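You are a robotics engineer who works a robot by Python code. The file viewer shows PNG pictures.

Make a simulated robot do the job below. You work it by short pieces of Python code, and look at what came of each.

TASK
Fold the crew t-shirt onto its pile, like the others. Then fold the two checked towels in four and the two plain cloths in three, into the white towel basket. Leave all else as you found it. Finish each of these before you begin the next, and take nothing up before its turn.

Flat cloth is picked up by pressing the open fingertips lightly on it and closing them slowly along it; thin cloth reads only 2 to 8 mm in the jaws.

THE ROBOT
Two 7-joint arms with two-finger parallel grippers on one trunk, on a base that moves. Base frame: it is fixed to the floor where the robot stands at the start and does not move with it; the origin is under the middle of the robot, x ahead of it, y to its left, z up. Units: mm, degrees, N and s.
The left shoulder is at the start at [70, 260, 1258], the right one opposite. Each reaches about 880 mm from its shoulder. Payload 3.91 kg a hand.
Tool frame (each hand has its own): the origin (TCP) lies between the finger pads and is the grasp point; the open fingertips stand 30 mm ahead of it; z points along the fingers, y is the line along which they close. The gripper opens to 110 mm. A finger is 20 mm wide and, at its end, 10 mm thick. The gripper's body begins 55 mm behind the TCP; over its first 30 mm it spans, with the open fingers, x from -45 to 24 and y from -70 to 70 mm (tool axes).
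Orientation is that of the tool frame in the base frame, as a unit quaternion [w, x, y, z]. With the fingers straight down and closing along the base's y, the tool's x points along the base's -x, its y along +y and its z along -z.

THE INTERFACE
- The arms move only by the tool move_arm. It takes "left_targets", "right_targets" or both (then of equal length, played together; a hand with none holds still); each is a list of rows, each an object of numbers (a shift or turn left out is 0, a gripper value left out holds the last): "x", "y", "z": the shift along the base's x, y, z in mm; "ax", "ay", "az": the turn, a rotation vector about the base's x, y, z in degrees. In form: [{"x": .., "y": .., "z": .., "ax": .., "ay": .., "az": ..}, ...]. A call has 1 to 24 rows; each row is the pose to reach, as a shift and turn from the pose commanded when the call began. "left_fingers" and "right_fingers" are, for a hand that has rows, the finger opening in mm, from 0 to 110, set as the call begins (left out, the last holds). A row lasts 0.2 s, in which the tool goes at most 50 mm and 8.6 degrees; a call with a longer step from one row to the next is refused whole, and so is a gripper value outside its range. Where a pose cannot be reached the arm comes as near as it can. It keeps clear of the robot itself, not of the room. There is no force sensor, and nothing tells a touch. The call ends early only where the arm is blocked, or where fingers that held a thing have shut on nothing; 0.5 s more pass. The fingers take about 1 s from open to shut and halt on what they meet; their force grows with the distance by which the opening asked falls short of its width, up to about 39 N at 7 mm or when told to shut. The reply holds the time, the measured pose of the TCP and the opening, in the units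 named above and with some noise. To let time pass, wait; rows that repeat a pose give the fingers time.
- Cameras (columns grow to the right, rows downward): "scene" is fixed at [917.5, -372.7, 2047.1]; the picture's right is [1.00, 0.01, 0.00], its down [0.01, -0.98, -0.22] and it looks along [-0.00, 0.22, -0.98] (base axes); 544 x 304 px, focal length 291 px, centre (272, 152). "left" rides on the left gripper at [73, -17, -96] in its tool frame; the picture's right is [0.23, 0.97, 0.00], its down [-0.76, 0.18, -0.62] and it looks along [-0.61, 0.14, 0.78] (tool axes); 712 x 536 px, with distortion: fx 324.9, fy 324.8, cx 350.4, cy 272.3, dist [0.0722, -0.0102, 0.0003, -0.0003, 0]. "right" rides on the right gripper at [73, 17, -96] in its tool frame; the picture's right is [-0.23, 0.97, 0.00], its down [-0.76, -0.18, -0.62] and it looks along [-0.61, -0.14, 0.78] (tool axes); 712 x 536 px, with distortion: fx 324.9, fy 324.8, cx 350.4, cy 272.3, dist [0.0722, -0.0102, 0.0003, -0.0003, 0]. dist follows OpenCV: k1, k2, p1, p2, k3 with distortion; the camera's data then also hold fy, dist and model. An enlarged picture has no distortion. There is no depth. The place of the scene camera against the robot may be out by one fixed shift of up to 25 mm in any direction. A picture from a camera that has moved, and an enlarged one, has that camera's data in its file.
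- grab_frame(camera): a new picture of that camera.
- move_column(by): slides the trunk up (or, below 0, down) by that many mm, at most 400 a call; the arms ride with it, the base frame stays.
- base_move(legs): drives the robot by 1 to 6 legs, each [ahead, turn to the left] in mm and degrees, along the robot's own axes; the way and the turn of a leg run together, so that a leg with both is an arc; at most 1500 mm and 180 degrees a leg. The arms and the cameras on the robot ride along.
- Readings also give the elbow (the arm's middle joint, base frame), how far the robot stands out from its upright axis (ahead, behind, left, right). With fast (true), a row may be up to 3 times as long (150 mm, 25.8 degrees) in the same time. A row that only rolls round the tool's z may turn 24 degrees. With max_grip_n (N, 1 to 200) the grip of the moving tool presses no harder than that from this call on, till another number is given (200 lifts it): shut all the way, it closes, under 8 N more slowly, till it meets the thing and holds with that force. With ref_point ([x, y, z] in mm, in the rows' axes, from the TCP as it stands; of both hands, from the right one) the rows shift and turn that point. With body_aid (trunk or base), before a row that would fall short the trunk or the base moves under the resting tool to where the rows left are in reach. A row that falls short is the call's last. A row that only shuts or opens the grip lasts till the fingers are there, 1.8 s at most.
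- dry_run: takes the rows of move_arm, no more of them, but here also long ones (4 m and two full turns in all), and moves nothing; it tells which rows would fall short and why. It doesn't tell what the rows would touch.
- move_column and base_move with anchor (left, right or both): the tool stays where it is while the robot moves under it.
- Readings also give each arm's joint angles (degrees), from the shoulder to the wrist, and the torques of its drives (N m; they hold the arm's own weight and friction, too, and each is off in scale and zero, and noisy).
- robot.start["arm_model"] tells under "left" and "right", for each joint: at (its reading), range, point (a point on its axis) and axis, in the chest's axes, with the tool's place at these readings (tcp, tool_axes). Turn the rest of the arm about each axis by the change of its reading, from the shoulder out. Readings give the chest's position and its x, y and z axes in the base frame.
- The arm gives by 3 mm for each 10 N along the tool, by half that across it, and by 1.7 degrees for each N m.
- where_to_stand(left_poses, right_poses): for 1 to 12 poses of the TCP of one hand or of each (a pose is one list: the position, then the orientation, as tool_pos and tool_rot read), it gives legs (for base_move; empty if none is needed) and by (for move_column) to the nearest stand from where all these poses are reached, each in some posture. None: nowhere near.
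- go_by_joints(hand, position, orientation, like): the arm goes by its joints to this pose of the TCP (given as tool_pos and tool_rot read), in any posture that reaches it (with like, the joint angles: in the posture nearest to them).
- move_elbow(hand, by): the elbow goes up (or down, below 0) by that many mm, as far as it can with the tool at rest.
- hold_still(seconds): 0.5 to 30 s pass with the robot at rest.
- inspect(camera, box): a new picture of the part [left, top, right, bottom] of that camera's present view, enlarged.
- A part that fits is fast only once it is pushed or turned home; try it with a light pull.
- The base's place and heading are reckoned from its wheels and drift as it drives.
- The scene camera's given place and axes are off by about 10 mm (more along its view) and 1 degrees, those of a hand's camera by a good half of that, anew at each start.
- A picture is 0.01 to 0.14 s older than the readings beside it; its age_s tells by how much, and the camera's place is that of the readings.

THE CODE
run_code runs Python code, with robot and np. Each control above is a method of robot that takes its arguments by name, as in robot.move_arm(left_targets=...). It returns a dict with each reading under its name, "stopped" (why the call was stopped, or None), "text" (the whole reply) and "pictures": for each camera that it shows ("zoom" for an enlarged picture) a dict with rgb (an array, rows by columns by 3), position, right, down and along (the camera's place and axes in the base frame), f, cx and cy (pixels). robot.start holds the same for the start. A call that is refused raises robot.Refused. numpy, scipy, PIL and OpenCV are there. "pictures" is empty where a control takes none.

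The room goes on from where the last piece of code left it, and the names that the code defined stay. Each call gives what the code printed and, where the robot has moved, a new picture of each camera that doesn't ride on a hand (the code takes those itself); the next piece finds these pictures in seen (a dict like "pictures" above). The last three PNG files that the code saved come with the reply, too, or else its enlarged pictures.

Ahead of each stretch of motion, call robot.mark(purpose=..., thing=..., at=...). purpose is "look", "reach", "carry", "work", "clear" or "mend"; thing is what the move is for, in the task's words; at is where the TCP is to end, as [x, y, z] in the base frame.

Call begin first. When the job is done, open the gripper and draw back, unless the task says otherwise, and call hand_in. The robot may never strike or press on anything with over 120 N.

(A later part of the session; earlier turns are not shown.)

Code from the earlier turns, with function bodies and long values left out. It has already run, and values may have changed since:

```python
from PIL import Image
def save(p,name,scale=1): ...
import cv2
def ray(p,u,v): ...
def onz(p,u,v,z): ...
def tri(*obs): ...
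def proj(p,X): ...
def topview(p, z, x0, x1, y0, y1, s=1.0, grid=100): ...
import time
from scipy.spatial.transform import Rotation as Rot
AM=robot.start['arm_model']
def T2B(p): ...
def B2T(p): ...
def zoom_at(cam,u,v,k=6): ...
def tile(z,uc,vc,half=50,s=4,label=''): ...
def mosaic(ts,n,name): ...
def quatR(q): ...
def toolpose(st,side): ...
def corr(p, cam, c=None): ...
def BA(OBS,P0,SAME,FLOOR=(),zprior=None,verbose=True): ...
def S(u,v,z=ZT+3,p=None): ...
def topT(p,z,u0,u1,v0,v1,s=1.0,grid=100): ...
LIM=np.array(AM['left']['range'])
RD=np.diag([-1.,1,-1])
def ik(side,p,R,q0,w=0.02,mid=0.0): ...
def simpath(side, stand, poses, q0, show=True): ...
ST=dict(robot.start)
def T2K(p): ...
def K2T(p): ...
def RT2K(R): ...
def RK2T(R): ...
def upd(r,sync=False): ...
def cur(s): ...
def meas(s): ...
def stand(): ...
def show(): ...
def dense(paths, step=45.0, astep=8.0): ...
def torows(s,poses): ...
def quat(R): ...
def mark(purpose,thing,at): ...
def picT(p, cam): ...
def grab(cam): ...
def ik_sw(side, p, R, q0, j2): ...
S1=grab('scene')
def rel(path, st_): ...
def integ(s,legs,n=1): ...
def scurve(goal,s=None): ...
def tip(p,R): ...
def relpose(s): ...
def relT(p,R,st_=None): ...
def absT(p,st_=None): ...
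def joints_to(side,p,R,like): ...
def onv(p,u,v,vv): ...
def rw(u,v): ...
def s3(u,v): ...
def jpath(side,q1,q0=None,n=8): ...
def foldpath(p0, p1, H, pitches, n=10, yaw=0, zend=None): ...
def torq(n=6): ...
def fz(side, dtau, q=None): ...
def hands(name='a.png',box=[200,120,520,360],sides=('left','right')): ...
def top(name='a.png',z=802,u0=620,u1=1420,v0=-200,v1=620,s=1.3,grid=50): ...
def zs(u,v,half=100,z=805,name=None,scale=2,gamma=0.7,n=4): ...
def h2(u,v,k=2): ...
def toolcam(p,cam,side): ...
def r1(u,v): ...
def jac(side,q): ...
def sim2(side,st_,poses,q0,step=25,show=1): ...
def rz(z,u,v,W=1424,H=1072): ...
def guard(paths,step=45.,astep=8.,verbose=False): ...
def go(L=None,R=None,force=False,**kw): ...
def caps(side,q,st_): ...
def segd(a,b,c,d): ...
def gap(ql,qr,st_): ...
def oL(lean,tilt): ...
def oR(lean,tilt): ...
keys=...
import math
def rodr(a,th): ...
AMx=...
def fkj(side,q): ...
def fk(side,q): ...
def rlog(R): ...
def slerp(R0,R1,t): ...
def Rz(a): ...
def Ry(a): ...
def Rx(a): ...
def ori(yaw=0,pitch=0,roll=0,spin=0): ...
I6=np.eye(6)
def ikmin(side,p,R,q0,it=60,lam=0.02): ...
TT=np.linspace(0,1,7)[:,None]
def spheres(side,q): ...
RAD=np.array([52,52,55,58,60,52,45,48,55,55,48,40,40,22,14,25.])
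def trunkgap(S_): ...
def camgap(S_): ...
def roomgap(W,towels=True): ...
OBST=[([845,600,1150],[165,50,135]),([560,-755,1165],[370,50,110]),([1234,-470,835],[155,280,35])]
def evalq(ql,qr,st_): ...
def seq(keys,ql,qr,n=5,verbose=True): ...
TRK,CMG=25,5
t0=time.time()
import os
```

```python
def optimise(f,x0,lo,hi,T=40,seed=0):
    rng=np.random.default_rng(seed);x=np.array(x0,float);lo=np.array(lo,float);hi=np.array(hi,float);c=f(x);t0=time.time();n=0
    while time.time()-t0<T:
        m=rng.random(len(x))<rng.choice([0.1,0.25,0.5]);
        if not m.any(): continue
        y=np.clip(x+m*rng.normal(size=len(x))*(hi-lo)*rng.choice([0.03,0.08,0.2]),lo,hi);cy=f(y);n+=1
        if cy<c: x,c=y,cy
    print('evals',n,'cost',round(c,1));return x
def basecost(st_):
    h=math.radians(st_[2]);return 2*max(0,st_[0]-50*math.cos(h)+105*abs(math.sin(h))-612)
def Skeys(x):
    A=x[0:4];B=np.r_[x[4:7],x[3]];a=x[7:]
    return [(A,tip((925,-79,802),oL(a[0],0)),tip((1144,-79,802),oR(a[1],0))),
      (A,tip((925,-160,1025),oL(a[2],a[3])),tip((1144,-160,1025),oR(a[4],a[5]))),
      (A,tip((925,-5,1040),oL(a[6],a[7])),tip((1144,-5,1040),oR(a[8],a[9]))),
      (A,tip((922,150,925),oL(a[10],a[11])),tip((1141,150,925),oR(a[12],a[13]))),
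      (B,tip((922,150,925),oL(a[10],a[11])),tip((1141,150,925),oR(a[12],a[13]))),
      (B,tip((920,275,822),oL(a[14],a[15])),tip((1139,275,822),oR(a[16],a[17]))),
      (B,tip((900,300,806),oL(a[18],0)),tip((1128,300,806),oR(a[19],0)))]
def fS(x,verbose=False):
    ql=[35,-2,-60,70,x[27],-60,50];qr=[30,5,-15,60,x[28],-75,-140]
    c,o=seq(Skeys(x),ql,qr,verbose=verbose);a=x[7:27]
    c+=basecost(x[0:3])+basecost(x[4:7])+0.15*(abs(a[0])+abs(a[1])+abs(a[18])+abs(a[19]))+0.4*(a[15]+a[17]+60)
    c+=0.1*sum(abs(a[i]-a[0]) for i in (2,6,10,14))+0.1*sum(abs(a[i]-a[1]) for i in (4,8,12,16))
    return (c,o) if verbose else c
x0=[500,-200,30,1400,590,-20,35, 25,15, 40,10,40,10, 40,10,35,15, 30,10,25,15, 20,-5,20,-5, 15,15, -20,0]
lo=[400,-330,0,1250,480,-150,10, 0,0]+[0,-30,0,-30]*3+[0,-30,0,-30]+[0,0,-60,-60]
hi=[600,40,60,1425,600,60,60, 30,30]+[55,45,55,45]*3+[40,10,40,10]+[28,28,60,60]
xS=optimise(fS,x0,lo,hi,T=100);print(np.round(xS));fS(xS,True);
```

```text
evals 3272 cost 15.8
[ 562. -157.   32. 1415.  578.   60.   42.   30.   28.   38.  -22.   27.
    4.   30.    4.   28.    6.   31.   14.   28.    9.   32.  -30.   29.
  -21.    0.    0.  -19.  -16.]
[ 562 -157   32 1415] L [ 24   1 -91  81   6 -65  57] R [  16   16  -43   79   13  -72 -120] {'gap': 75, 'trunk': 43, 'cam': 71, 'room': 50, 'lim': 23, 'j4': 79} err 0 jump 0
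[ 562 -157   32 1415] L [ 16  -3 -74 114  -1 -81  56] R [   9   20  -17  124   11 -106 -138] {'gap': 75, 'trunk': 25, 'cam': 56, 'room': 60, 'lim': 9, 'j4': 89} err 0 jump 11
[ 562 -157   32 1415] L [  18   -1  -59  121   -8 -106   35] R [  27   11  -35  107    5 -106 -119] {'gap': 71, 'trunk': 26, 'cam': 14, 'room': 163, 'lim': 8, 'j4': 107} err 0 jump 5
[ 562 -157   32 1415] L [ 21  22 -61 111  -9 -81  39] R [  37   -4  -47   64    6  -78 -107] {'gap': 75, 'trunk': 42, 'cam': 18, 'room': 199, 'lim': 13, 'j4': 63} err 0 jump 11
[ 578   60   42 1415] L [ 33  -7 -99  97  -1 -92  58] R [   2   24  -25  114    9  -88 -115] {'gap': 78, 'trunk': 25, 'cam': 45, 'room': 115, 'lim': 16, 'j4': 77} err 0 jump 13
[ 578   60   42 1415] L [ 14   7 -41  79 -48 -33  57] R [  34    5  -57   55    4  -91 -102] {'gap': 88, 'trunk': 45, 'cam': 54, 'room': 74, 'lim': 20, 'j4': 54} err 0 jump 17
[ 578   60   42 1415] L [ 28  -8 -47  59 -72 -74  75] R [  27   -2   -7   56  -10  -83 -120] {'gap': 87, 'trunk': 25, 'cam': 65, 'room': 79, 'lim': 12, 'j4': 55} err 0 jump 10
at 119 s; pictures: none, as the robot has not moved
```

```python
def Skeys(x):
    A=x[0:4];tr=integ(A[:3],[(x[4],x[5])],2);M=np.r_[tr[0],x[3]];B=np.r_[tr[1],x[3]];a=x[7:];t=x[6]
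    vm=-5+280*t;zm=1030-208*t
    mL=tip((922,vm,zm),oL(a[10],a[11]));mR=tip((1141,vm,zm),oR(a[12],a[13]))
    return [(A,tip((925,-79,802),oL(a[0],0)),tip((1144,-79,802),oR(a[1],0))),
      (A,tip((925,-170,1015),oL(a[2],a[3])),tip((1144,-170,1015),oR(a[4],a[5]))),
      (A,tip((925,-5,1030),oL(a[6],a[7])),tip((1144,-5,1030),oR(a[8],a[9]))),
      (A,mL,mR),(M,mL,mR),(B,mL,mR),
      (B,tip((920,275,822),oL(a[14],a[15])),tip((1139,275,822),oR(a[16],a[17]))),
      (B,tip((900,300,806),oL(a[18],0)),tip((1128,300,806),oR(a[19],0)))]
def fS(x,verbose=False):
    ql=[35,-2,-60,70,x[27],-60,50];qr=[30,5,-15,60,x[28],-75,-140];K=Skeys(x)
    c,o=seq(K,ql,qr,verbose=verbose,n=4);a=x[7:27]
    c+=basecost(K[0][0])+basecost(K[-1][0])+2*max(0,K[-1][0][1]-70)+0.15*(abs(a[0])+abs(a[1])+abs(a[18])+abs(a[19]))+0.4*(a[15]+a[17]+60)
    c+=0.1*sum(abs(a[i]-a[0]) for i in (2,6,10,14))+0.1*sum(abs(a[i]-a[1]) for i in (4,8,12,16))+0.02*abs(x[4])+0.05*abs(x[5])
    return (c,o) if verbose else c
tail=list(xS[7:])
lo=[380,-330,0,1250,0,-30,0.1, 0,0]+[0,-30,0,-30]*3+[0,-30,0,-30]+[0,0,-60,-60]
hi=[600,60,60,1425,300,50,0.8, 30,30]+[55,45,55,45]*3+[40,10,40,10]+[28,28,60,60]
xa=optimise(fS,[470,-130,30,1415,170,12,0.5]+tail,lo,hi,T=70);print(np.round(xa,1));fS(xa,True)
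hi2=list(hi);hi2[4]=1e-3
xb=optimise(fS,[570,-20,15,1415,0,25,0.3]+tail,lo,hi2,T=70);print(np.round(xb,1));fS(xb,True);
```

```text
evals 2251 cost 28.1
[ 487.3 -115.4   22.6 1395.8   89.6   30.1    0.5   30.    24.4   47.1
  -30.    24.4   -3.3   36.7  -10.1   25.    -5.4   33.    19.6   25.4
   -1.6   34.6  -30.    26.4  -12.4    4.     0.   -24.4   13. ]
[ 487 -115   23 1396] L [ 26  -4 -83  74   2 -67  61] R [  23    4  -26   64   11  -67 -144] {'gap': 53, 'trunk': 28, 'cam': 72, 'room': 51, 'lim': 18, 'j4': 64} err 0 jump 0
[ 487 -115   23 1396] L [ 33  -3 -91 105  24 -69  68] R [  24   14  -17  105    9 -106 -153] {'gap': 54, 'trunk': 36, 'cam': 72, 'room': 67, 'lim': 8, 'j4': 78} err 0 jump 13
[ 487 -115   23 1396] L [ 12  -4 -44 118 -10 -92  36] R [  40    4  -37   85    8 -105 -136] {'gap': 64, 'trunk': 27, 'cam': 31, 'room': 155, 'lim': 8, 'j4': 84} err 0 jump 14
[ 487 -115   23 1396] L [ 32  17 -70 107 -16 -92  58] R [  47  -13  -41   44    9  -77 -128] {'gap': 64, 'trunk': 26, 'cam': 34, 'room': 187, 'lim': 9, 'j4': 43} err 0 jump 14
[ 526  -93   38 1396] L [ 35   5 -80 101 -19 -90  58] R [  32    9  -40   82   17  -96 -126] {'gap': 70, 'trunk': 38, 'cam': 47, 'room': 197, 'lim': 16, 'j4': 56} err 0 jump 12
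[ 557  -61   53 1396] L [ 36  -7 -90  95 -21 -87  58] R [  16   28  -34  106   25 -105 -121] {'gap': 80, 'trunk': 30, 'cam': 50, 'room': 156, 'lim': 10, 'j4': 88} err 0 jump 6
[ 557  -61   53 1396] L [ 32   2 -43  53 -56 -20  49] R [  37    3  -41   45   17  -83 -115] {'gap': 85, 'trunk': 46, 'cam': 63, 'room': 87, 'lim': 13, 'j4': 45} err 0 jump 21
[ 557  -61   53 1396] L [ 44 -11 -58  41 -61 -54  58] R [  41   -2   -2   36    1  -76 -126] {'gap': 98, 'trunk': 28, 'cam': 80, 'room': 95, 'lim': 12, 'j4': 35} err 0 jump 10
evals 2329 cost 24.9
[ 556.3  -50.5   16.1 1398.1    0.    32.2    0.5   29.7   28.    35.5
  -30.    28.9   -7.2   29.   -14.6   32.6   -0.3   36.2   12.3   28.
   -6.    29.4  -30.    27.4  -10.1    0.     7.1  -52.8   -6.9]
[ 556  -51   16 1398] L [ 28  -4 -98  80   4 -76  80] R [  16   13  -40   80    9  -69 -132] {'gap': 56, 'trunk': 30, 'cam': 76, 'room': 50, 'lim': 19, 'j4': 80} err 0 jump 0
[ 556  -51   16 1398] L [ 30  -5 -88 110   8 -81  83] R [  18   20  -26  117    5 -107 -145] {'gap': 50, 'trunk': 29, 'cam': 73, 'room': 65, 'lim': 8, 'j4': 90} err 0 jump 11
[ 556  -51   16 1398] L [  11    1  -56  127    2 -102   44] R [  31   10  -44  106    2 -105 -124] {'gap': 55, 'trunk': 35, 'cam': 26, 'room': 155, 'lim': 8, 'j4': 105} err 0 jump 10
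[ 556  -51   16 1398] L [ 33  24 -84 120 -22 -96  87] R [  40   -9  -57   62    2  -88 -114] {'gap': 61, 'trunk': 30, 'cam': 33, 'room': 96, 'lim': 13, 'j4': 62} err 0 jump 13
[ 556  -51   32 1398] L [ 36  11 -85 110 -26 -88  79] R [  33    9  -49   83    6  -98 -113] {'gap': 89, 'trunk': 40, 'cam': 62, 'room': 103, 'lim': 16, 'j4': 68} err 0 jump 5
[ 556  -51   48 1398] L [ 39  -1 -89  99 -30 -79  73] R [  21   24  -39  100   12 -104 -112] {'gap': 91, 'trunk': 46, 'cam': 56, 'room': 142, 'lim': 10, 'j4': 87} err 0 jump 4
[ 556  -51   48 1398] L [ 39   9 -62  60 -51 -12  68] R [  39    1  -45   44    9  -80 -107] {'gap': 91, 'trunk': 53, 'cam': 58, 'room': 80, 'lim': 14, 'j4': 44} err 0 jump 19
[ 556  -51   48 1398] L [ 51 -10 -76  39 -68 -38  78] R [  41   -3  -15   36   -4  -72 -114] {'gap': 71, 'trunk': 30, 'cam': 76, 'room': 90, 'lim': 13, 'j4': 35} err 0 jump 10
at 119 s; pictures: none, as the robot has not moved
```

```python
cS,oS=fS(xb,True)
Bst=np.array([556,-51,48,1398.]);qlV,qrV=oS[-1]
def pair(c,F,W,pL,rL,pR,rR):
    n=Rz(F)@[0,1,0];c=np.array(c,float)
    return tip(c+n*W/2,ori(F,pL,rL,-90)),tip(c-n*W/2,ori(F,pR,rR,90))
def Vkeys(x):
    C=np.r_[x[0:3],Bst[3]];d=x[3];Fn=x[4];yn=x[5];a=x[6:];W=228
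    cB=absT([d,yn,1195-Bst[3]],Bst);cC=absT([d,yn,1195-Bst[3]],C)
    k1=[(Bst,tip((900,300,806),oL(0,0)),tip((1128,300,806),oR(7,0))),
        (Bst,*pair((1010,170,985),90,W,*a[0:4])),(Bst,*pair((990,30,1130),85,W,*a[4:8])),
        (Bst,*pair(cB,Bst[2]+Fn,W,*a[8:12]))]
    k2=[(C,*pair(cC,C[2]+Fn,W,*a[8:12])),(C,*pair((830,-695,1165),-90,W,*a[12:16])),(C,*pair((830,-570,1010),-90,W,*a[16:20])),(C,*pair((830,-435,882),-90,W,*a[20:24]))]
    return k1,k2
OB0=list(OBST)
def fV(x,verbose=False):
    k1,k2=Vkeys(x);a=x[6:]
    c1,o1=seq(k1,qlV,qrV,verbose=verbose,n=5)
    OBST[1]=([560,-790,1165],[370,50,110])
    c2,o2=seq(k2,*o1[-1],verbose=verbose,n=6)
    OBST[1]=OB0[1]
    c=c1+c2+basecost(x[:3])+0.08*np.abs(a[1::2]).sum()+0.2*(abs(a[21])+abs(a[23]))+0.3*(110-a[20]-a[22])+0.02*np.linalg.norm(x[:2]-Bst[:2])
    return (c,o1+o2) if verbose else c
x0=[480,-130,-45, 520,0,0, 30,0,30,0, 50,0,50,0, 60,0,60,0, 60,0,60,0, 55,0,55,0, 52,0,52,0]
lo=[350,-330,-85,400,-40,-150]+[0,-35,0,-35]*5+[30,-30,30,-30]
hi=[600,60,0,680,40,150]+[85,35,85,35]*5+[55,30,55,30]
xV=optimise(fV,x0,lo,hi,T=120);print(np.round(xV));fV(xV,True);
```

```text
[ 556  -51   16 1398] L [ 28  -4 -98  80   4 -76  80] R [  16   13  -40   80    9  -69 -132] {'gap': 56, 'trunk': 30, 'cam': 76, 'room': 50, 'lim': 19, 'j4': 80} err 0 jump 0
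[ 556  -51   16 1398] L [ 30  -5 -88 110   8 -81  83] R [  18   20  -26  117    5 -107 -145] {'gap': 50, 'trunk': 29, 'cam': 73, 'room': 65, 'lim': 8, 'j4': 90} err 0 jump 11
[ 556  -51   16 1398] L [  11    1  -56  127    2 -102   44] R [  31   10  -44  106    2 -105 -124] {'gap': 55, 'trunk': 35, 'cam': 26, 'room': 155, 'lim': 8, 'j4': 105} err 0 jump 10
[ 556  -51   16 1398] L [ 33  24 -84 120 -22 -96  87] R [  40   -9  -57   62    2  -88 -114] {'gap': 61, 'trunk': 30, 'cam': 33, 'room': 96, 'lim': 13, 'j4': 62} err 0 jump 13
[ 556  -51   32 1398] L [ 36  11 -85 110 -26 -88  79] R [  33    9  -49   83    6  -98 -113] {'gap': 89, 'trunk': 40, 'cam': 62, 'room': 103, 'lim': 16, 'j4': 68} err 0 jump 5
[ 556  -51   48 1398] L [ 39  -1 -89  99 -30 -79  73] R [  21   24  -39  100   12 -104 -112] {'gap': 91, 'trunk': 46, 'cam': 56, 'room': 142, 'lim': 10, 'j4': 87} err 0 jump 4
[ 556  -51   48 1398] L [ 39   9 -62  60 -51 -12  68] R [  39    1  -45   44    9  -80 -107] {'gap': 91, 'trunk': 53, 'cam': 58, 'room': 80, 'lim': 14, 'j4': 44} err 0 jump 19
[ 556  -51   48 1398] L [ 51 -10 -76  39 -68 -38  78] R [  41   -3  -15   36   -4  -72 -114] {'gap': 71, 'trunk': 30, 'cam': 76, 'room': 90, 'lim': 13, 'j4': 35} err 0 jump 10
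evals 2382 cost 287.3
[ 513.   60.  -66.  680.    2. -150.    0.  -28.   20.  -22.    0.  -20.
   41.  -22.   29.  -17.   44.   -7.   50.    0.   65.   14.   34.   -1.
   28.   -3.   54.    2.   55.    2.]
[ 556  -51   48 1398] L [ 51 -10 -76  39 -68 -38  78] R [  41   -3  -15   34   -4  -72 -114] {'gap': 71, 'trunk': 31, 'cam': 84, 'room': 121, 'lim': 13, 'j4': 34} err 0 jump 0
[ 556  -51   48 1398] L [ 60  -3 -87 106 -84 -51 141] R [  10    5   -3  114   -7  -95 -118] {'gap': 87, 'trunk': 43, 'cam': 68, 'room': 105, 'lim': 0, 'j4': 59} err 1 jump 26
[ 556  -51   48 1398] L [ 96 -23 -90 113 -84 -17 172] R [  12   -8   30  144   27 -115 -170] {'gap': 49, 'trunk': 13, 'cam': 73, 'room': 114, 'lim': 0, 'j4': 109} err 46 jump 14
[ 556  -51   48 1398] L [100   4 -98  76 -61 -10  69] R [  38    5   -5  107   -9 -101  -77] {'gap': 76, 'trunk': 25, 'cam': 31, 'room': 76, 'lim': 0, 'j4': 75} err 0 jump 22
[ 513   60  -66 1398] L [100   4 -98  76 -61 -10  69] R [  38    5   -5  107   -9 -101  -77] {'gap': 157, 'trunk': 68, 'cam': 31, 'room': 56, 'lim': 13, 'j4': 75} err 0 jump 0
[ 513   60  -66 1398] L [  92    7 -113   43  -28    0   22] R [ 57  16 -66  85  17 -74 -29] {'gap': 158, 'trunk': 72, 'cam': 30, 'room': 39, 'lim': 19, 'j4': 43} err 0 jump 12
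[ 513   60  -66 1398] L [  85   17 -116   63  -32   -6   25] R [ 43  -2 -46  75  11 -99 -35] {'gap': 114, 'trunk': 48, 'cam': 7, 'room': 59, 'lim': 16, 'j4': 48} err 0 jump 5
[ 513   60  -66 1398] L [  64   32 -127   84   21  -34    1] R [  47   -1 -112   75   27  -95   10] {'gap': 114, 'trunk': 49, 'cam': 7, 'room': 74, 'lim': 18, 'j4': 71} err 0 jump 12
at 119 s; pictures: none, as the robot has not moved
```

```python
VP=dict(L=(900,300,806),R=(1128,300,806))
def Vkeys(x):
    C=np.r_[x[0:3],x[33]];Bv=x[30:34];d=x[3];Fn=x[4];yn=x[5];a=x[6:30]
    pl_,pr_=np.array(VP['L'],float),np.array(VP['R'],float);W=np.linalg.norm(pl_-pr_);c0=(pl_+pr_)/2;F0=math.degrees(math.atan2(*(pl_-pr_)[1::-1]))%360-90
    f=Rz(F0)@[1,0,0]
    cB=absT([d,yn,1190-Bv[3]],Bv);cC=absT([d,yn,1190-Bv[3]],C)
    k1=[(Bv,*pair(c0,F0,W,0,x[34],0,x[35])),
        (Bv,*pair(c0-100*f+[0,0,180],F0,W,*a[0:4])),(Bv,*pair(c0-x[38]*f+[0,0,310],F0-x[39],W,*a[4:8])),
        (Bv,*pair(cB,Bv[2]+Fn,W,*a[8:12]))]
    k2=[(C,*pair(cC,C[2]+Fn,W,*a[8:12])),(C,*pair((830,-695,1165),-90,W,*a[12:16])),(C,*pair((830,-570,1010),-90,W,*a[16:20])),(C,*pair((830,-435,882),-90,W,*a[20:24]))]
    return k1,k2
def fV(x,verbose=False):
    k1,k2=Vkeys(x);a=x[6:30]
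    c1,o1=seq(k1,[15,0,-30,80,x[36],-85,0],[35,0,-15,50,x[37],-80,-110],verbose=verbose,n=5)
    OBST[1]=([560,-790,1165],[370,50,110])
    c2,o2=seq(k2,*o1[-1],verbose=verbose,n=6)
    OBST[1]=OB0[1]
    c=c1+c2+basecost(x[:3])+basecost(x[30:33])+0.08*np.abs(a[1::2]).sum()+0.2*(abs(a[21])+abs(a[23])+abs(x[34])+abs(x[35]))+0.3*(110-a[20]-a[22])+0.02*np.linalg.norm(x[:2]-x[30:32])+0.05*np.linalg.norm(x[30:32]-Bst[:2])
    return (c,o1+o2) if verbose else c
x0=[500,-100,-55, 560,0,0, 35,0,35,0, 60,0,60,0, 70,0,70,0, 65,0,65,0, 55,0,55,0, 52,0,52,0, 556,-51,55,1400, 0,0, 0,0, 180,15]
loV=[350,-330,-85,400,-40,-150]+[0,-35,0,-35]*5+[30,-30,30,-30]+[400,-200,30,1250,-25,-25,-60,-60,120,0]
hiV=[600,60,0,700,40,150]+[85,35,85,35]*5+[55,30,55,30]+[600,60,80,1425,25,25,60,60,280,35]
xV=optimise(fV,x0,loV,hiV,T=150);print(np.round(xV));fV(xV,True);
```

```text
evals 3281 cost 26.4
[ 468.   -6.  -59.  676.  -14. -144.   37.  -25.   11.  -10.   69.  -12.
   41.   -7.   83.    1.   50.    5.   48.    8.   50.   11.   30.    2.
   67.    1.   55.   -0.   55.    0.  548. -103.   57. 1410.  -25.  -16.
  -60.   -5.  120.   28.]
[ 548 -103   57 1410] L [ 26  -8 -34  56 -29 -54   7] R [  41    1  -22   32    0  -66 -107] {'gap': 131, 'trunk': 26, 'cam': 61, 'room': 108, 'lim': 15, 'j4': 32} err 0 jump 0
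[ 548 -103   57 1410] L [ 44  -5 -95  95   5 -97  26] R [  22    0   10   99  -10 -106 -123] {'gap': 63, 'trunk': 27, 'cam': 18, 'room': 141, 'lim': 9, 'j4': 55} err 0 jump 22
[ 548 -103   57 1410] L [  67   -7 -110  107   -5 -107   26] R [  13   -7   21  136   -1 -105 -114] {'gap': 64, 'trunk': 35, 'cam': 7, 'room': 154, 'lim': 7, 'j4': 97} err 0 jump 8
[ 548 -103   57 1410] L [  96    0 -134   92    0  -74   44] R [ 30   6  -6 116 -17 -97 -56] {'gap': 110, 'trunk': 40, 'cam': 14, 'room': 75, 'lim': 11, 'j4': 92} err 0 jump 12
[ 468   -6  -59 1410] L [  96    0 -134   92    0  -74   44] R [ 30   6  -6 116 -17 -97 -56] {'gap': 156, 'trunk': 64, 'cam': 21, 'room': 39, 'lim': 12, 'j4': 92} err 0 jump 0
[ 468   -6  -59 1410] L [  97    3 -125   53  -26   -4   33] R [ 50  12 -45  93 -12 -93 -13] {'gap': 127, 'trunk': 70, 'cam': 8, 'room': 38, 'lim': 17, 'j4': 52} err 0 jump 13
[ 468   -6  -59 1410] L [  90   11 -129   65  -29   -1   32] R [  58    6 -102   83   -4 -106   30] {'gap': 128, 'trunk': 65, 'cam': 8, 'room': 57, 'lim': 9, 'j4': 56} err 0 jump 11
[ 468   -6  -59 1410] L [  67   30 -138   81   28  -25    3] R [  43   -4 -104   72    0 -102   35] {'gap': 119, 'trunk': 40, 'cam': 11, 'room': 69, 'lim': 8, 'j4': 72} err 0 jump 11
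at 119 s; pictures: none, as the robot has not moved
```

```python
def tdt(goal,back=False):
    s=stand();d=np.array(goal[:2])-s[:2];h=math.degrees(math.atan2(d[1],d[0]));L_=float(np.linalg.norm(d))
    if back: h=(h+360)%360-180;L_=-L_
    w=lambda a:(a+180)%360-180
    return [[0,round(w(h-s[2]),1)],[round(L_,1),0],[0,round(w(goal[2]-h),1)]]
def sweepcheck(legs):
    s=stand();tr=integ(s[:3],legs,8);a=spheres('left',ST['left_joint angles']);b=spheres('right',ST['right_joint angles'])
    g=[min(roomgap(absT(a,np.r_[t,s[3]])),roomgap(absT(b,np.r_[t,s[3]]))) for t in tr]
    col=max(t[0]-50*math.cos(math.radians(t[2]))+105*abs(math.sin(math.radians(t[2]))) if abs(t[2])<=90 else t[0]-250*math.cos(math.radians(t[2]))+105*abs(math.sin(math.radians(t[2]))) for t in tr)
    print('legs',legs,'room gap',round(min(g)),'column u',round(col),'end',tr[-1]);return min(g),col
mark('reach','crew t-shirt',(1130,-79,830))
upd(robot.move_column(by=95),True)
legs=tdt((556,-51,16));g,col=sweepcheck(legs)
```

```text
legs [[0, np.float64(-53.6)], [128.8, 0], [0, 69.9]] room gap 57 column u 611 end [555.9 -51.   16. ]
at 120 s; pictures: scene
```

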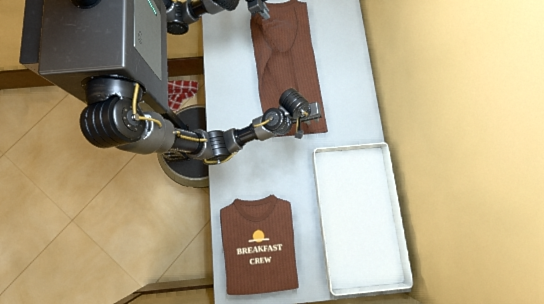

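```python
zc=robot.inspect(camera='scene',box=[125,100,215,190])['pictures']['zoom']
def br(im,g=0.5): return (255*(np.asarray(im)/255.)**g).astype('uint8')
def overlay(p,st_,sc,name):
    im=cv2.resize(br(p['rgb']),None,fx=sc,fy=sc,interpolation=cv2.INTER_CUBIC);pt=picT(p,'scene')
    for (x,y),col in (((-50,-105),(255,0,0)),((-50,105),(0,255,0)),((-25,-105),(0,0,255))):
        for z in range(300,1200,50):
            X=absT([x,y,z-st_[3]],st_);u,v=proj(pt,X)[0];cv2.circle(im,(int((u+.5)*sc),int((v+.5)*sc)),2,col,-1)
    Image.fromarray(im).save(name)
overlay(zc,stand(),3,'a.png')
overlay(S1,np.array([1.4,-1.7,-5.5,1418]),4,'b.png');Image.open('b.png').crop((0,300,800,850)).resize((1600,1100)).save('b.png')
```

```text
at 120 s; pictures: a.png, b.png
```

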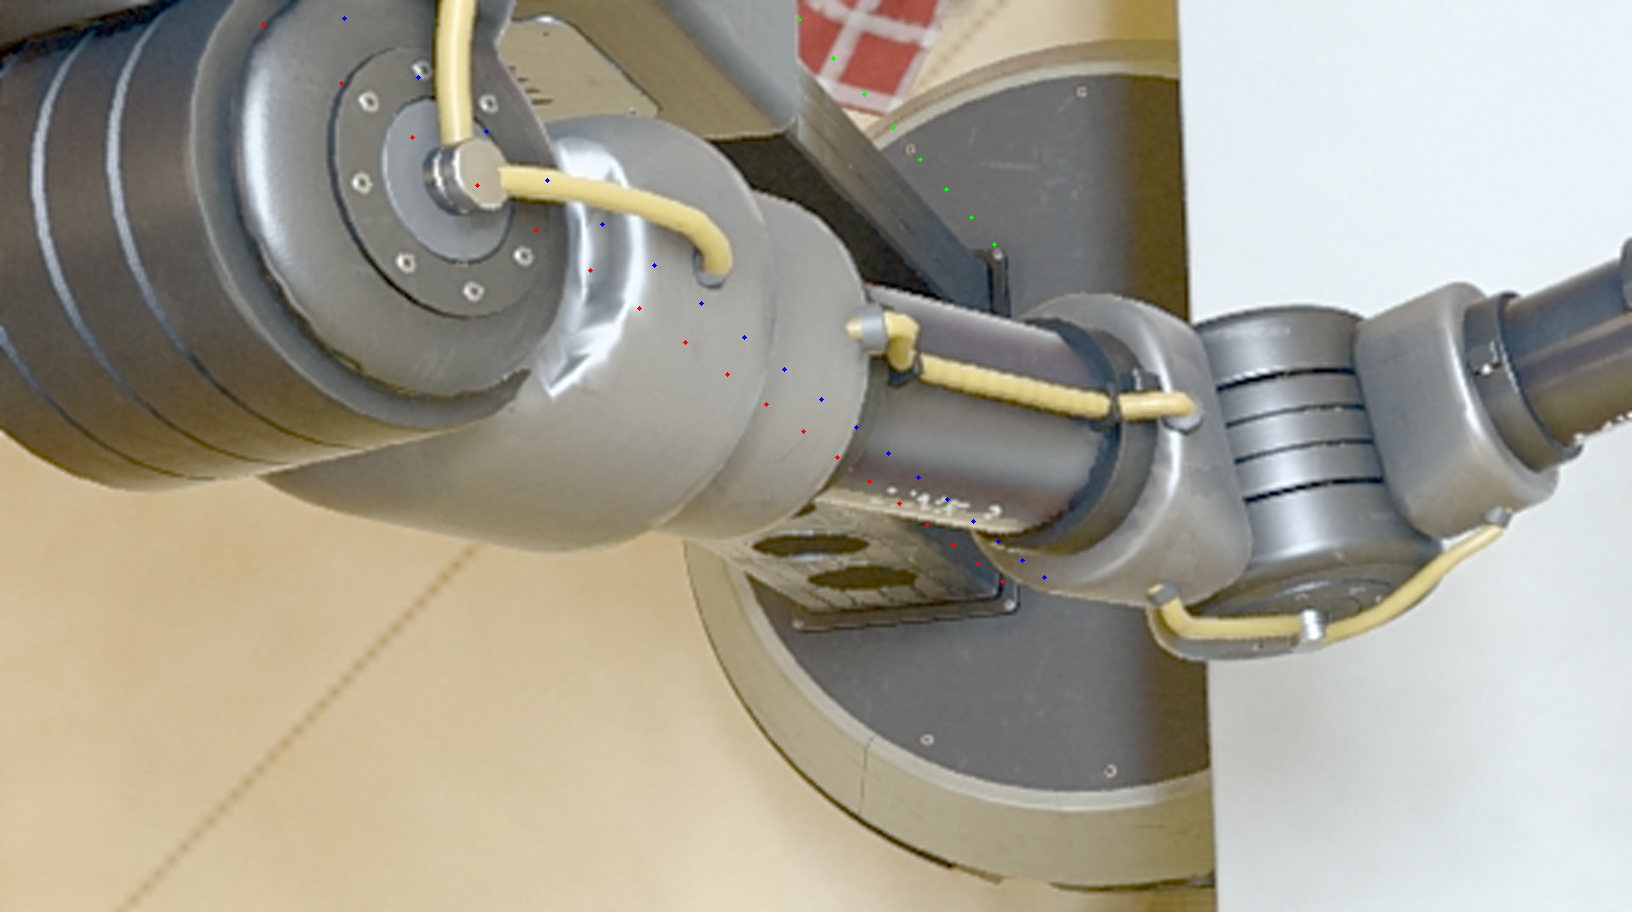

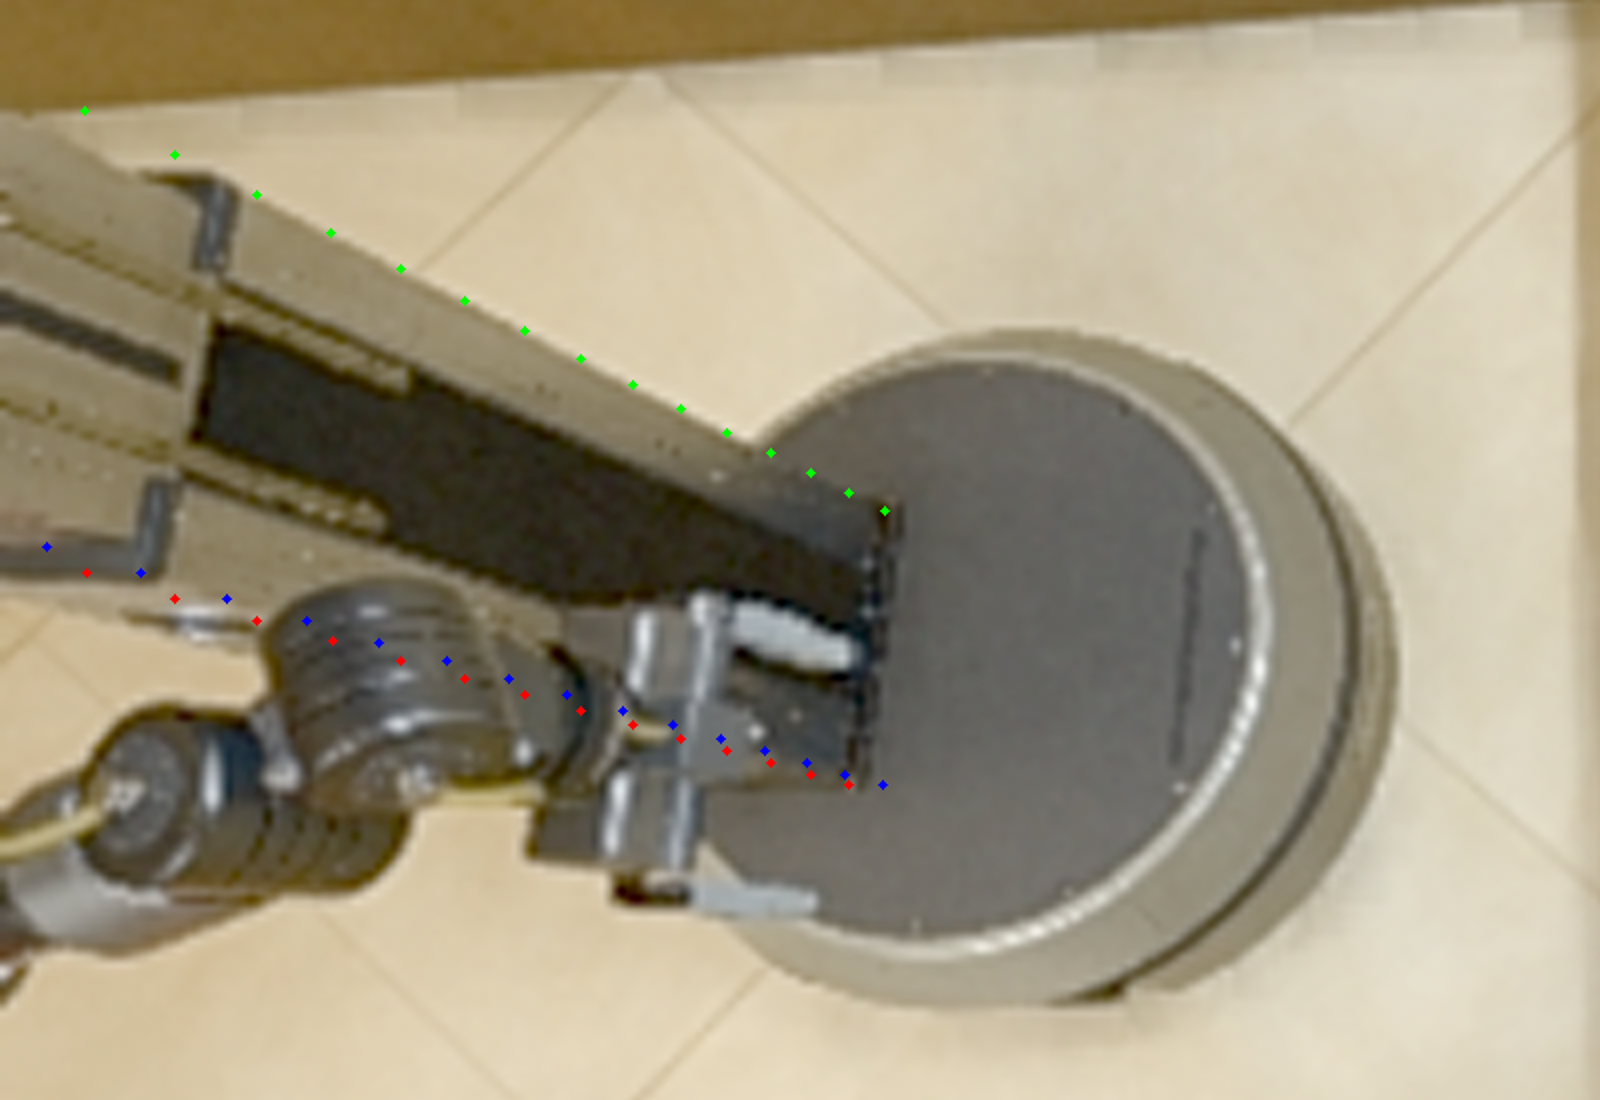

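```python
legs=[[float(a),float(b)] for a,b in tdt((550,-48,16))];g,col=sweepcheck(legs)
upd(robot.base_move(legs=legs),True);show()
hL=tip((922,-79,850),oL(29,0));hR=tip((1141,-79,850),oR(27,0))
ql,e,ea=ikmin('left',*relT(*hL),[28,-4,-98,80,4,-76,80]);qr,e2,ea2=ikmin('right',*relT(*hR),[16,13,-40,80,9,-69,-132])
print(np.round(ql),e,np.round(qr),e2,evalq(ql,qr,stand()))
def jcheck(side,q1,other=None,n=12):
    q0=np.array(ST[side+'_joint angles']);o='left' if side=='right' else 'right';qo=np.array(ST[o+'_joint angles']) if other is None else other;w=None;zmin=1e9
    for t in np.linspace(0,1,n+1):
        q=q0+(np.array(q1)-q0)*t;ev=evalq(*((q,qo) if side=='left' else (qo,q)),stand());w=ev if w is None else {k:min(w[k],ev[k]) for k in w}
        p,R,_=fk(side,q);zmin=min(zmin,absT(p+30*R[:,2])[2])
    print(side,{k:int(v) for k,v in w.items()},'lowest tip',round(zmin));return w,zmin
jcheck('right',qr);jcheck('left',ql,qr);jpath('right',qr,n=6);jpath('left',ql,n=6)
top('c.png',u0=800,u1=1250,v0=-200,v1=600,s=1.3);
```

```text
legs [[0.0, -55.0], [122.9, 0.0], [0.0, 71.3]] room gap 55 column u 608 end [550. -48.  16.]
l pos [ 908.2  367.2 1001.6] err [0. 0. 0.] z-axis [ 43  11 -90] w 16.1 q [   0    5    0  125   26 -100  -23] elbow [ 576  259 1022]
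r pos [1156.9  -51.5  992.6] err [0. 0. 0.] z-axis [ 41  11 -91] w 21.6 q [ 21   0 -12  96 -25 -93 -54] elbow [ 841 -232 1057]
stand [ 551.7  -53.2   14.7 1398.5] t 127.4
[ 28.  -2. -92.  90.   2. -85.  78.] 0.2516315238420102 [  18.   12.  -38.   87.    6.  -77. -134.] 0.10410392181976487 {'gap': np.float64(55.50737219701361), 'trunk': np.float64(39.25796540614252), 'cam': np.float64(68.15622874715356), 'room': np.float64(76.13847256692615), 'lim': np.float64(21.400291384941184), 'j4': np.float64(87.27796613862131)}
right {'gap': 341, 'trunk': 54, 'cam': 1, 'room': 76, 'lim': 15, 'j4': 87} lowest tip 850
left {'gap': 4, 'trunk': 39, 'cam': 1, 'room': 76, 'lim': 15, 'j4': 87} lowest tip 850
  tip [1171.  -53.  966.] wrist [1080.  -77. 1165.] elbow [ 843. -237. 1057.]
  tip [1167.  -51.  948.] wrist [1076.  -73. 1148.] elbow [ 841. -249. 1055.]
  tip [1163.  -51.  930.] wrist [1072.  -70. 1129.] elbow [ 840. -260. 1053.]
  tip [1158.  -53.  911.] wrist [1066.  -69. 1110.] elbow [ 838. -272. 1052.]
  tip [1153.  -59.  891.] wrist [1059.  -70. 1089.] elbow [ 836. -284. 1050.]
  tip [1147.  -67.  870.] wrist [1050.  -73. 1068.] elbow [ 834. -296. 1050.]
  tip [1141.  -79.  850.] wrist [1041.  -79. 1046.] elbow [ 832. -309. 1049.]
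  tip [922. 366. 975.] wrist [ 828.  341. 1173.] elbow [ 577.  254. 1022.]
  tip [979. 267. 968.] wrist [ 882.  261. 1166.] elbow [ 610.  247. 1024.]
  tip [1008.  165.  962.] wrist [ 911.  172. 1159.] elbow [ 639.  240. 1030.]
  tip [1011.   70.  951.] wrist [ 914.   84. 1148.] elbow [ 667.  233. 1037.]
  tip [992.  -8. 929.] wrist [ 894.    6. 1125.] elbow [ 692.  228. 1045.]
  tip [958. -59. 895.] wrist [ 858.  -50. 1090.] elbow [ 715.  223. 1055.]
  tip [922. -79. 850.] wrist [ 815.  -79. 1042.] elbow [ 736.  221. 1066.]
at 127 s; pictures: scene, c.png
```

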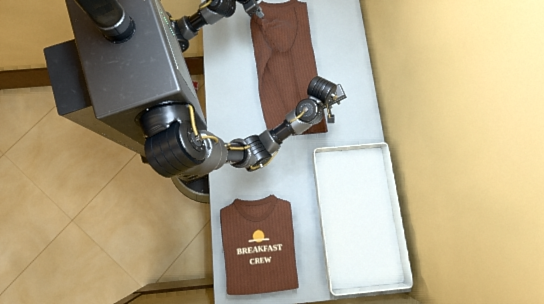

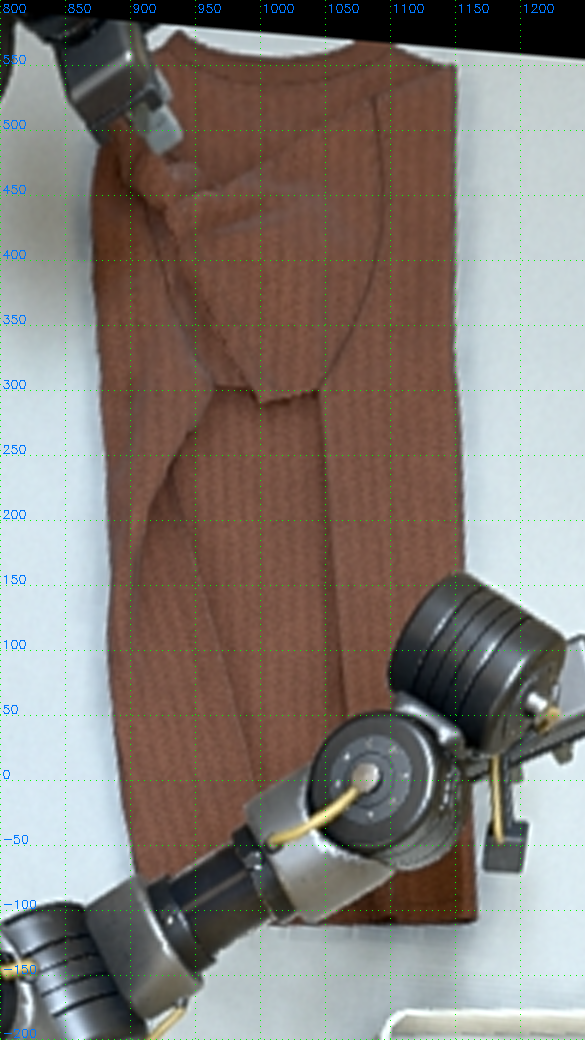

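```python
def plan(L=None,R=None,n=5,verbose=True,st_=None):
    st_=stand() if st_ is None else st_;m=len(L or R)
    L=L or [cur('left')]*m;R=R or [cur('right')]*m
    return seq([(st_,cur('left'),cur('right'))]+[(st_,a,b) for a,b in zip(L,R)],np.array(ST['left_joint angles']),np.array(ST['right_joint angles']),n=n,verbose=verbose)
pL=[tip((925,150,915),oL(30,0)),hL];pR=[tip((1160,-70,905),ori(5,27,0,140)),hR]
c,o=plan(pL,pR,n=8);print(c)
go(L=pL,R=pR,dry=True);
```

```text
[ 552  -53   15 1398] L [   0    4    1  125   26 -100  -24] R [ 21   0 -13  96 -25 -93 -53] {'gap': 366, 'trunk': 54, 'cam': 2, 'room': 127, 'lim': 15, 'j4': 95} err 0 jump 0
[ 552  -53   15 1398] L [  7  22 -54 121  11 -84  32] R [ 23  11 -27  91 -37 -83 -67] {'gap': 198, 'trunk': 57, 'cam': 4, 'room': 113, 'lim': 17, 'j4': 90} err 0 jump 10
[ 552  -53   15 1398] L [ 27  -2 -94  90  16 -85  65] R [ 29  19 -48  85 -40 -73 -79] {'gap': 102, 'trunk': 37, 'cam': 43, 'room': 76, 'lim': 21, 'j4': 84} err 0 jump 12
6.902377023015987
left q min [ -5.  -2. -94.  90.  11. -97. -20.] max [ 28.  23.  -5. 126.  24. -84.  65.] end [ 27.  -2. -94.  90.  16. -85.  65.] elbow [ 535.  217. 1020.] [ 728.  361. 1065.]
right q min [ 21.   1. -48.  85. -41. -92. -79.] max [ 29.  19. -14.  95. -27. -73. -56.] end [ 29.  19. -48.  85. -40. -73. -79.] elbow [ 845. -338. 1057.] [ 902. -245. 1091.]
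12 rows; every row is in reach
at 127 s; pictures: scene
```

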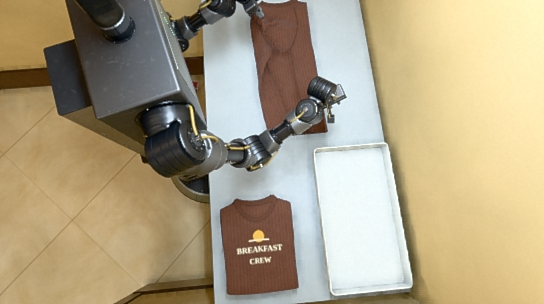

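```python
mark('reach','crew t-shirt',hR[0])
go(L=pL,R=pR,lf=48,rf=48)
hands('a.png',box=None);L7=grab('left');R7=grab('right')
def htop(p,cam,z,c,half=90,s=4):
    q=dict(picT(p,cam));q['rgb']=255*(p['rgb']/255.)**0.7
    return topview(q,z,c[0]-half,c[0]+half,c[1]-half,c[1]+half,s,20)
mosaic([htop(L7,'left',805,(950,-70)),htop(R7,'right',805,(1120,-70))],2,'b.png')
```

```text
l pos [907.7 -79.  876.3] err [0.3 0.  0.1] z-axis [ 49   0 -87] w 48.1 q [ 28  -3 -94  89  14 -85  67] elbow [ 730  217 1063]
r pos [1126.6  -80.1  876.1] err [-0.8 -1.1 -0.6] z-axis [ 45   0 -89] w 47.6 q [ 29  20 -48  85 -41 -73 -79] elbow [ 900 -339 1091]
stand [ 551.6  -53.3   14.7 1398.5] t 131.0
at 131 s; pictures: scene, a.png, b.png
```

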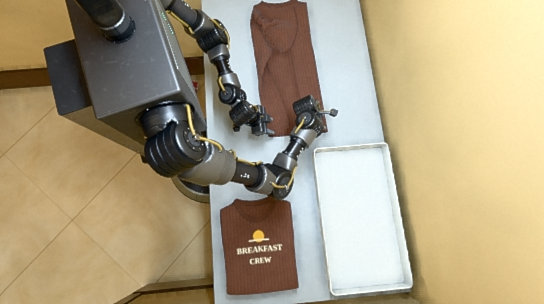

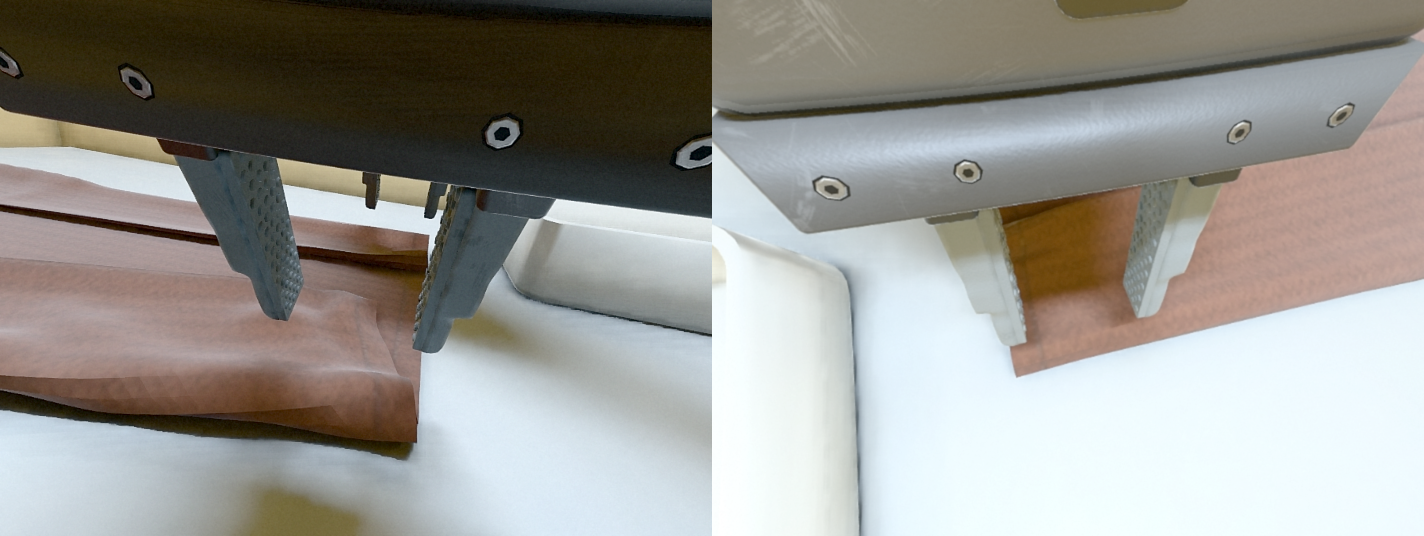

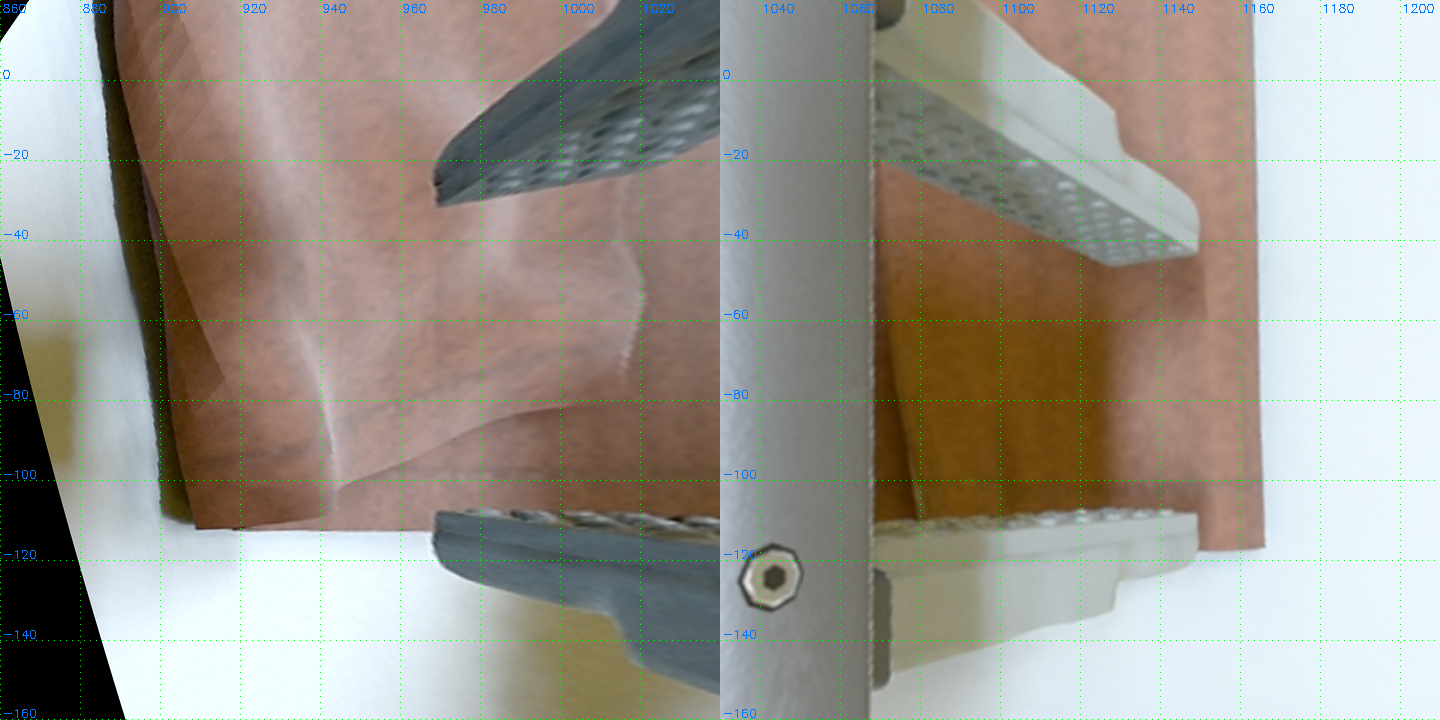

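```python
def pinch(L=None,R=None,dL=(0,0,0),dR=(0,0,0),opening=44,grip=30):
    # fingers are down on the cloth; close slowly while the hands shift by dL, dR
    n=int(min(24,max(3,round((opening-5)/12.5/0.2))));kw={}
    if L: p,Rr=cur('left');kw['L']=[(p+np.array(dL)*(i+1)/n,Rr) for i in range(n)];kw['lf']=0
    if R: p,Rr=cur('right');kw['R']=[(p+np.array(dR)*(i+1)/n,Rr) for i in range(n)];kw['rf']=0
    go(max_grip_n=6,quiet=True,force=True,**kw)
    for k,s in (('L','left'),('R','right')):
        if k in kw: kw[k]=[cur(s)]
    go(max_grip_n=grip,force=True,**kw)
mark('work','crew t-shirt',(1136,-87,832))
go(L=[tip((930,-82,818),oL(29,0)),tip((930,-82,805.5),oL(29,0))],R=[tip((1150,-87,818),oR(27,0)),tip((1150,-87,805.2),oR(27,0))],step=[25,7])
hands('a.png')
```

```text
l pos [914.8 -82.8 834.3] err [-0.7 -0.8  2.6] z-axis [ 49   0 -87] w 48.3 q [ 26  -4 -94  79  14 -76  67] elbow [ 722  203 1060]
r pos [1136.5  -88.6  835.4] err [ 0.1 -1.6  3.5] z-axis [ 46   0 -89] w 47.6 q [ 32  22 -58  77 -30 -64 -82] elbow [ 911 -341 1101]
stand [ 551.6  -53.3   14.7 1398.8] t 132.2
at 132 s; pictures: scene, a.png
```

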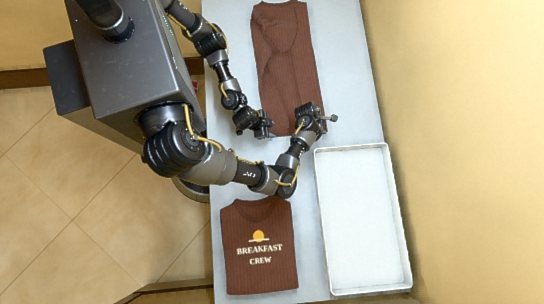

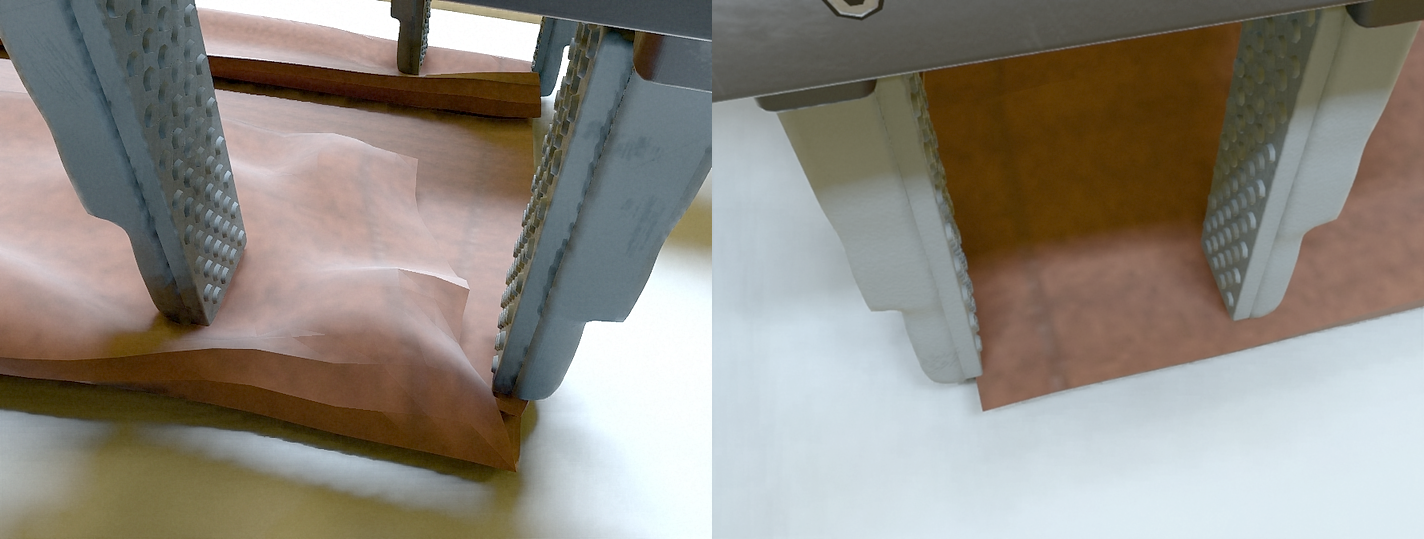

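```python
go(L=[tip((930,-81,815),oL(29,0)),tip((930,-77,813),oL(29,0)),tip((930,-77,805.8),oL(29,0))],R=[tip((1150,-86,815),oR(27,0)),tip((1150,-80,813),oR(27,0)),tip((1150,-80,806),oR(27,0))],step=12,quiet=True)
hands('a.png')
pinch(L=True,R=True,dL=(0,20,0),dR=(0,20,0),opening=48)
hands('b.png')
```

```text
l pos [914.5 -58.3 834.4] err [-1.  -1.3  2.4] z-axis [ 49   0 -87] w 3.9 q [ 26  -1 -93  83  14 -76  66] elbow [ 717  227 1057]
r pos [1136.2  -61.1  835.2] err [-0.2 -1.1  2.5] z-axis [ 46   0 -89] w 7.4 q [ 34  18 -60  74 -29 -65 -81] elbow [ 916 -316 1100]
stand [ 551.6  -53.3   14.7 1398.5] t 138.1
at 138 s; pictures: scene, a.png, b.png
```

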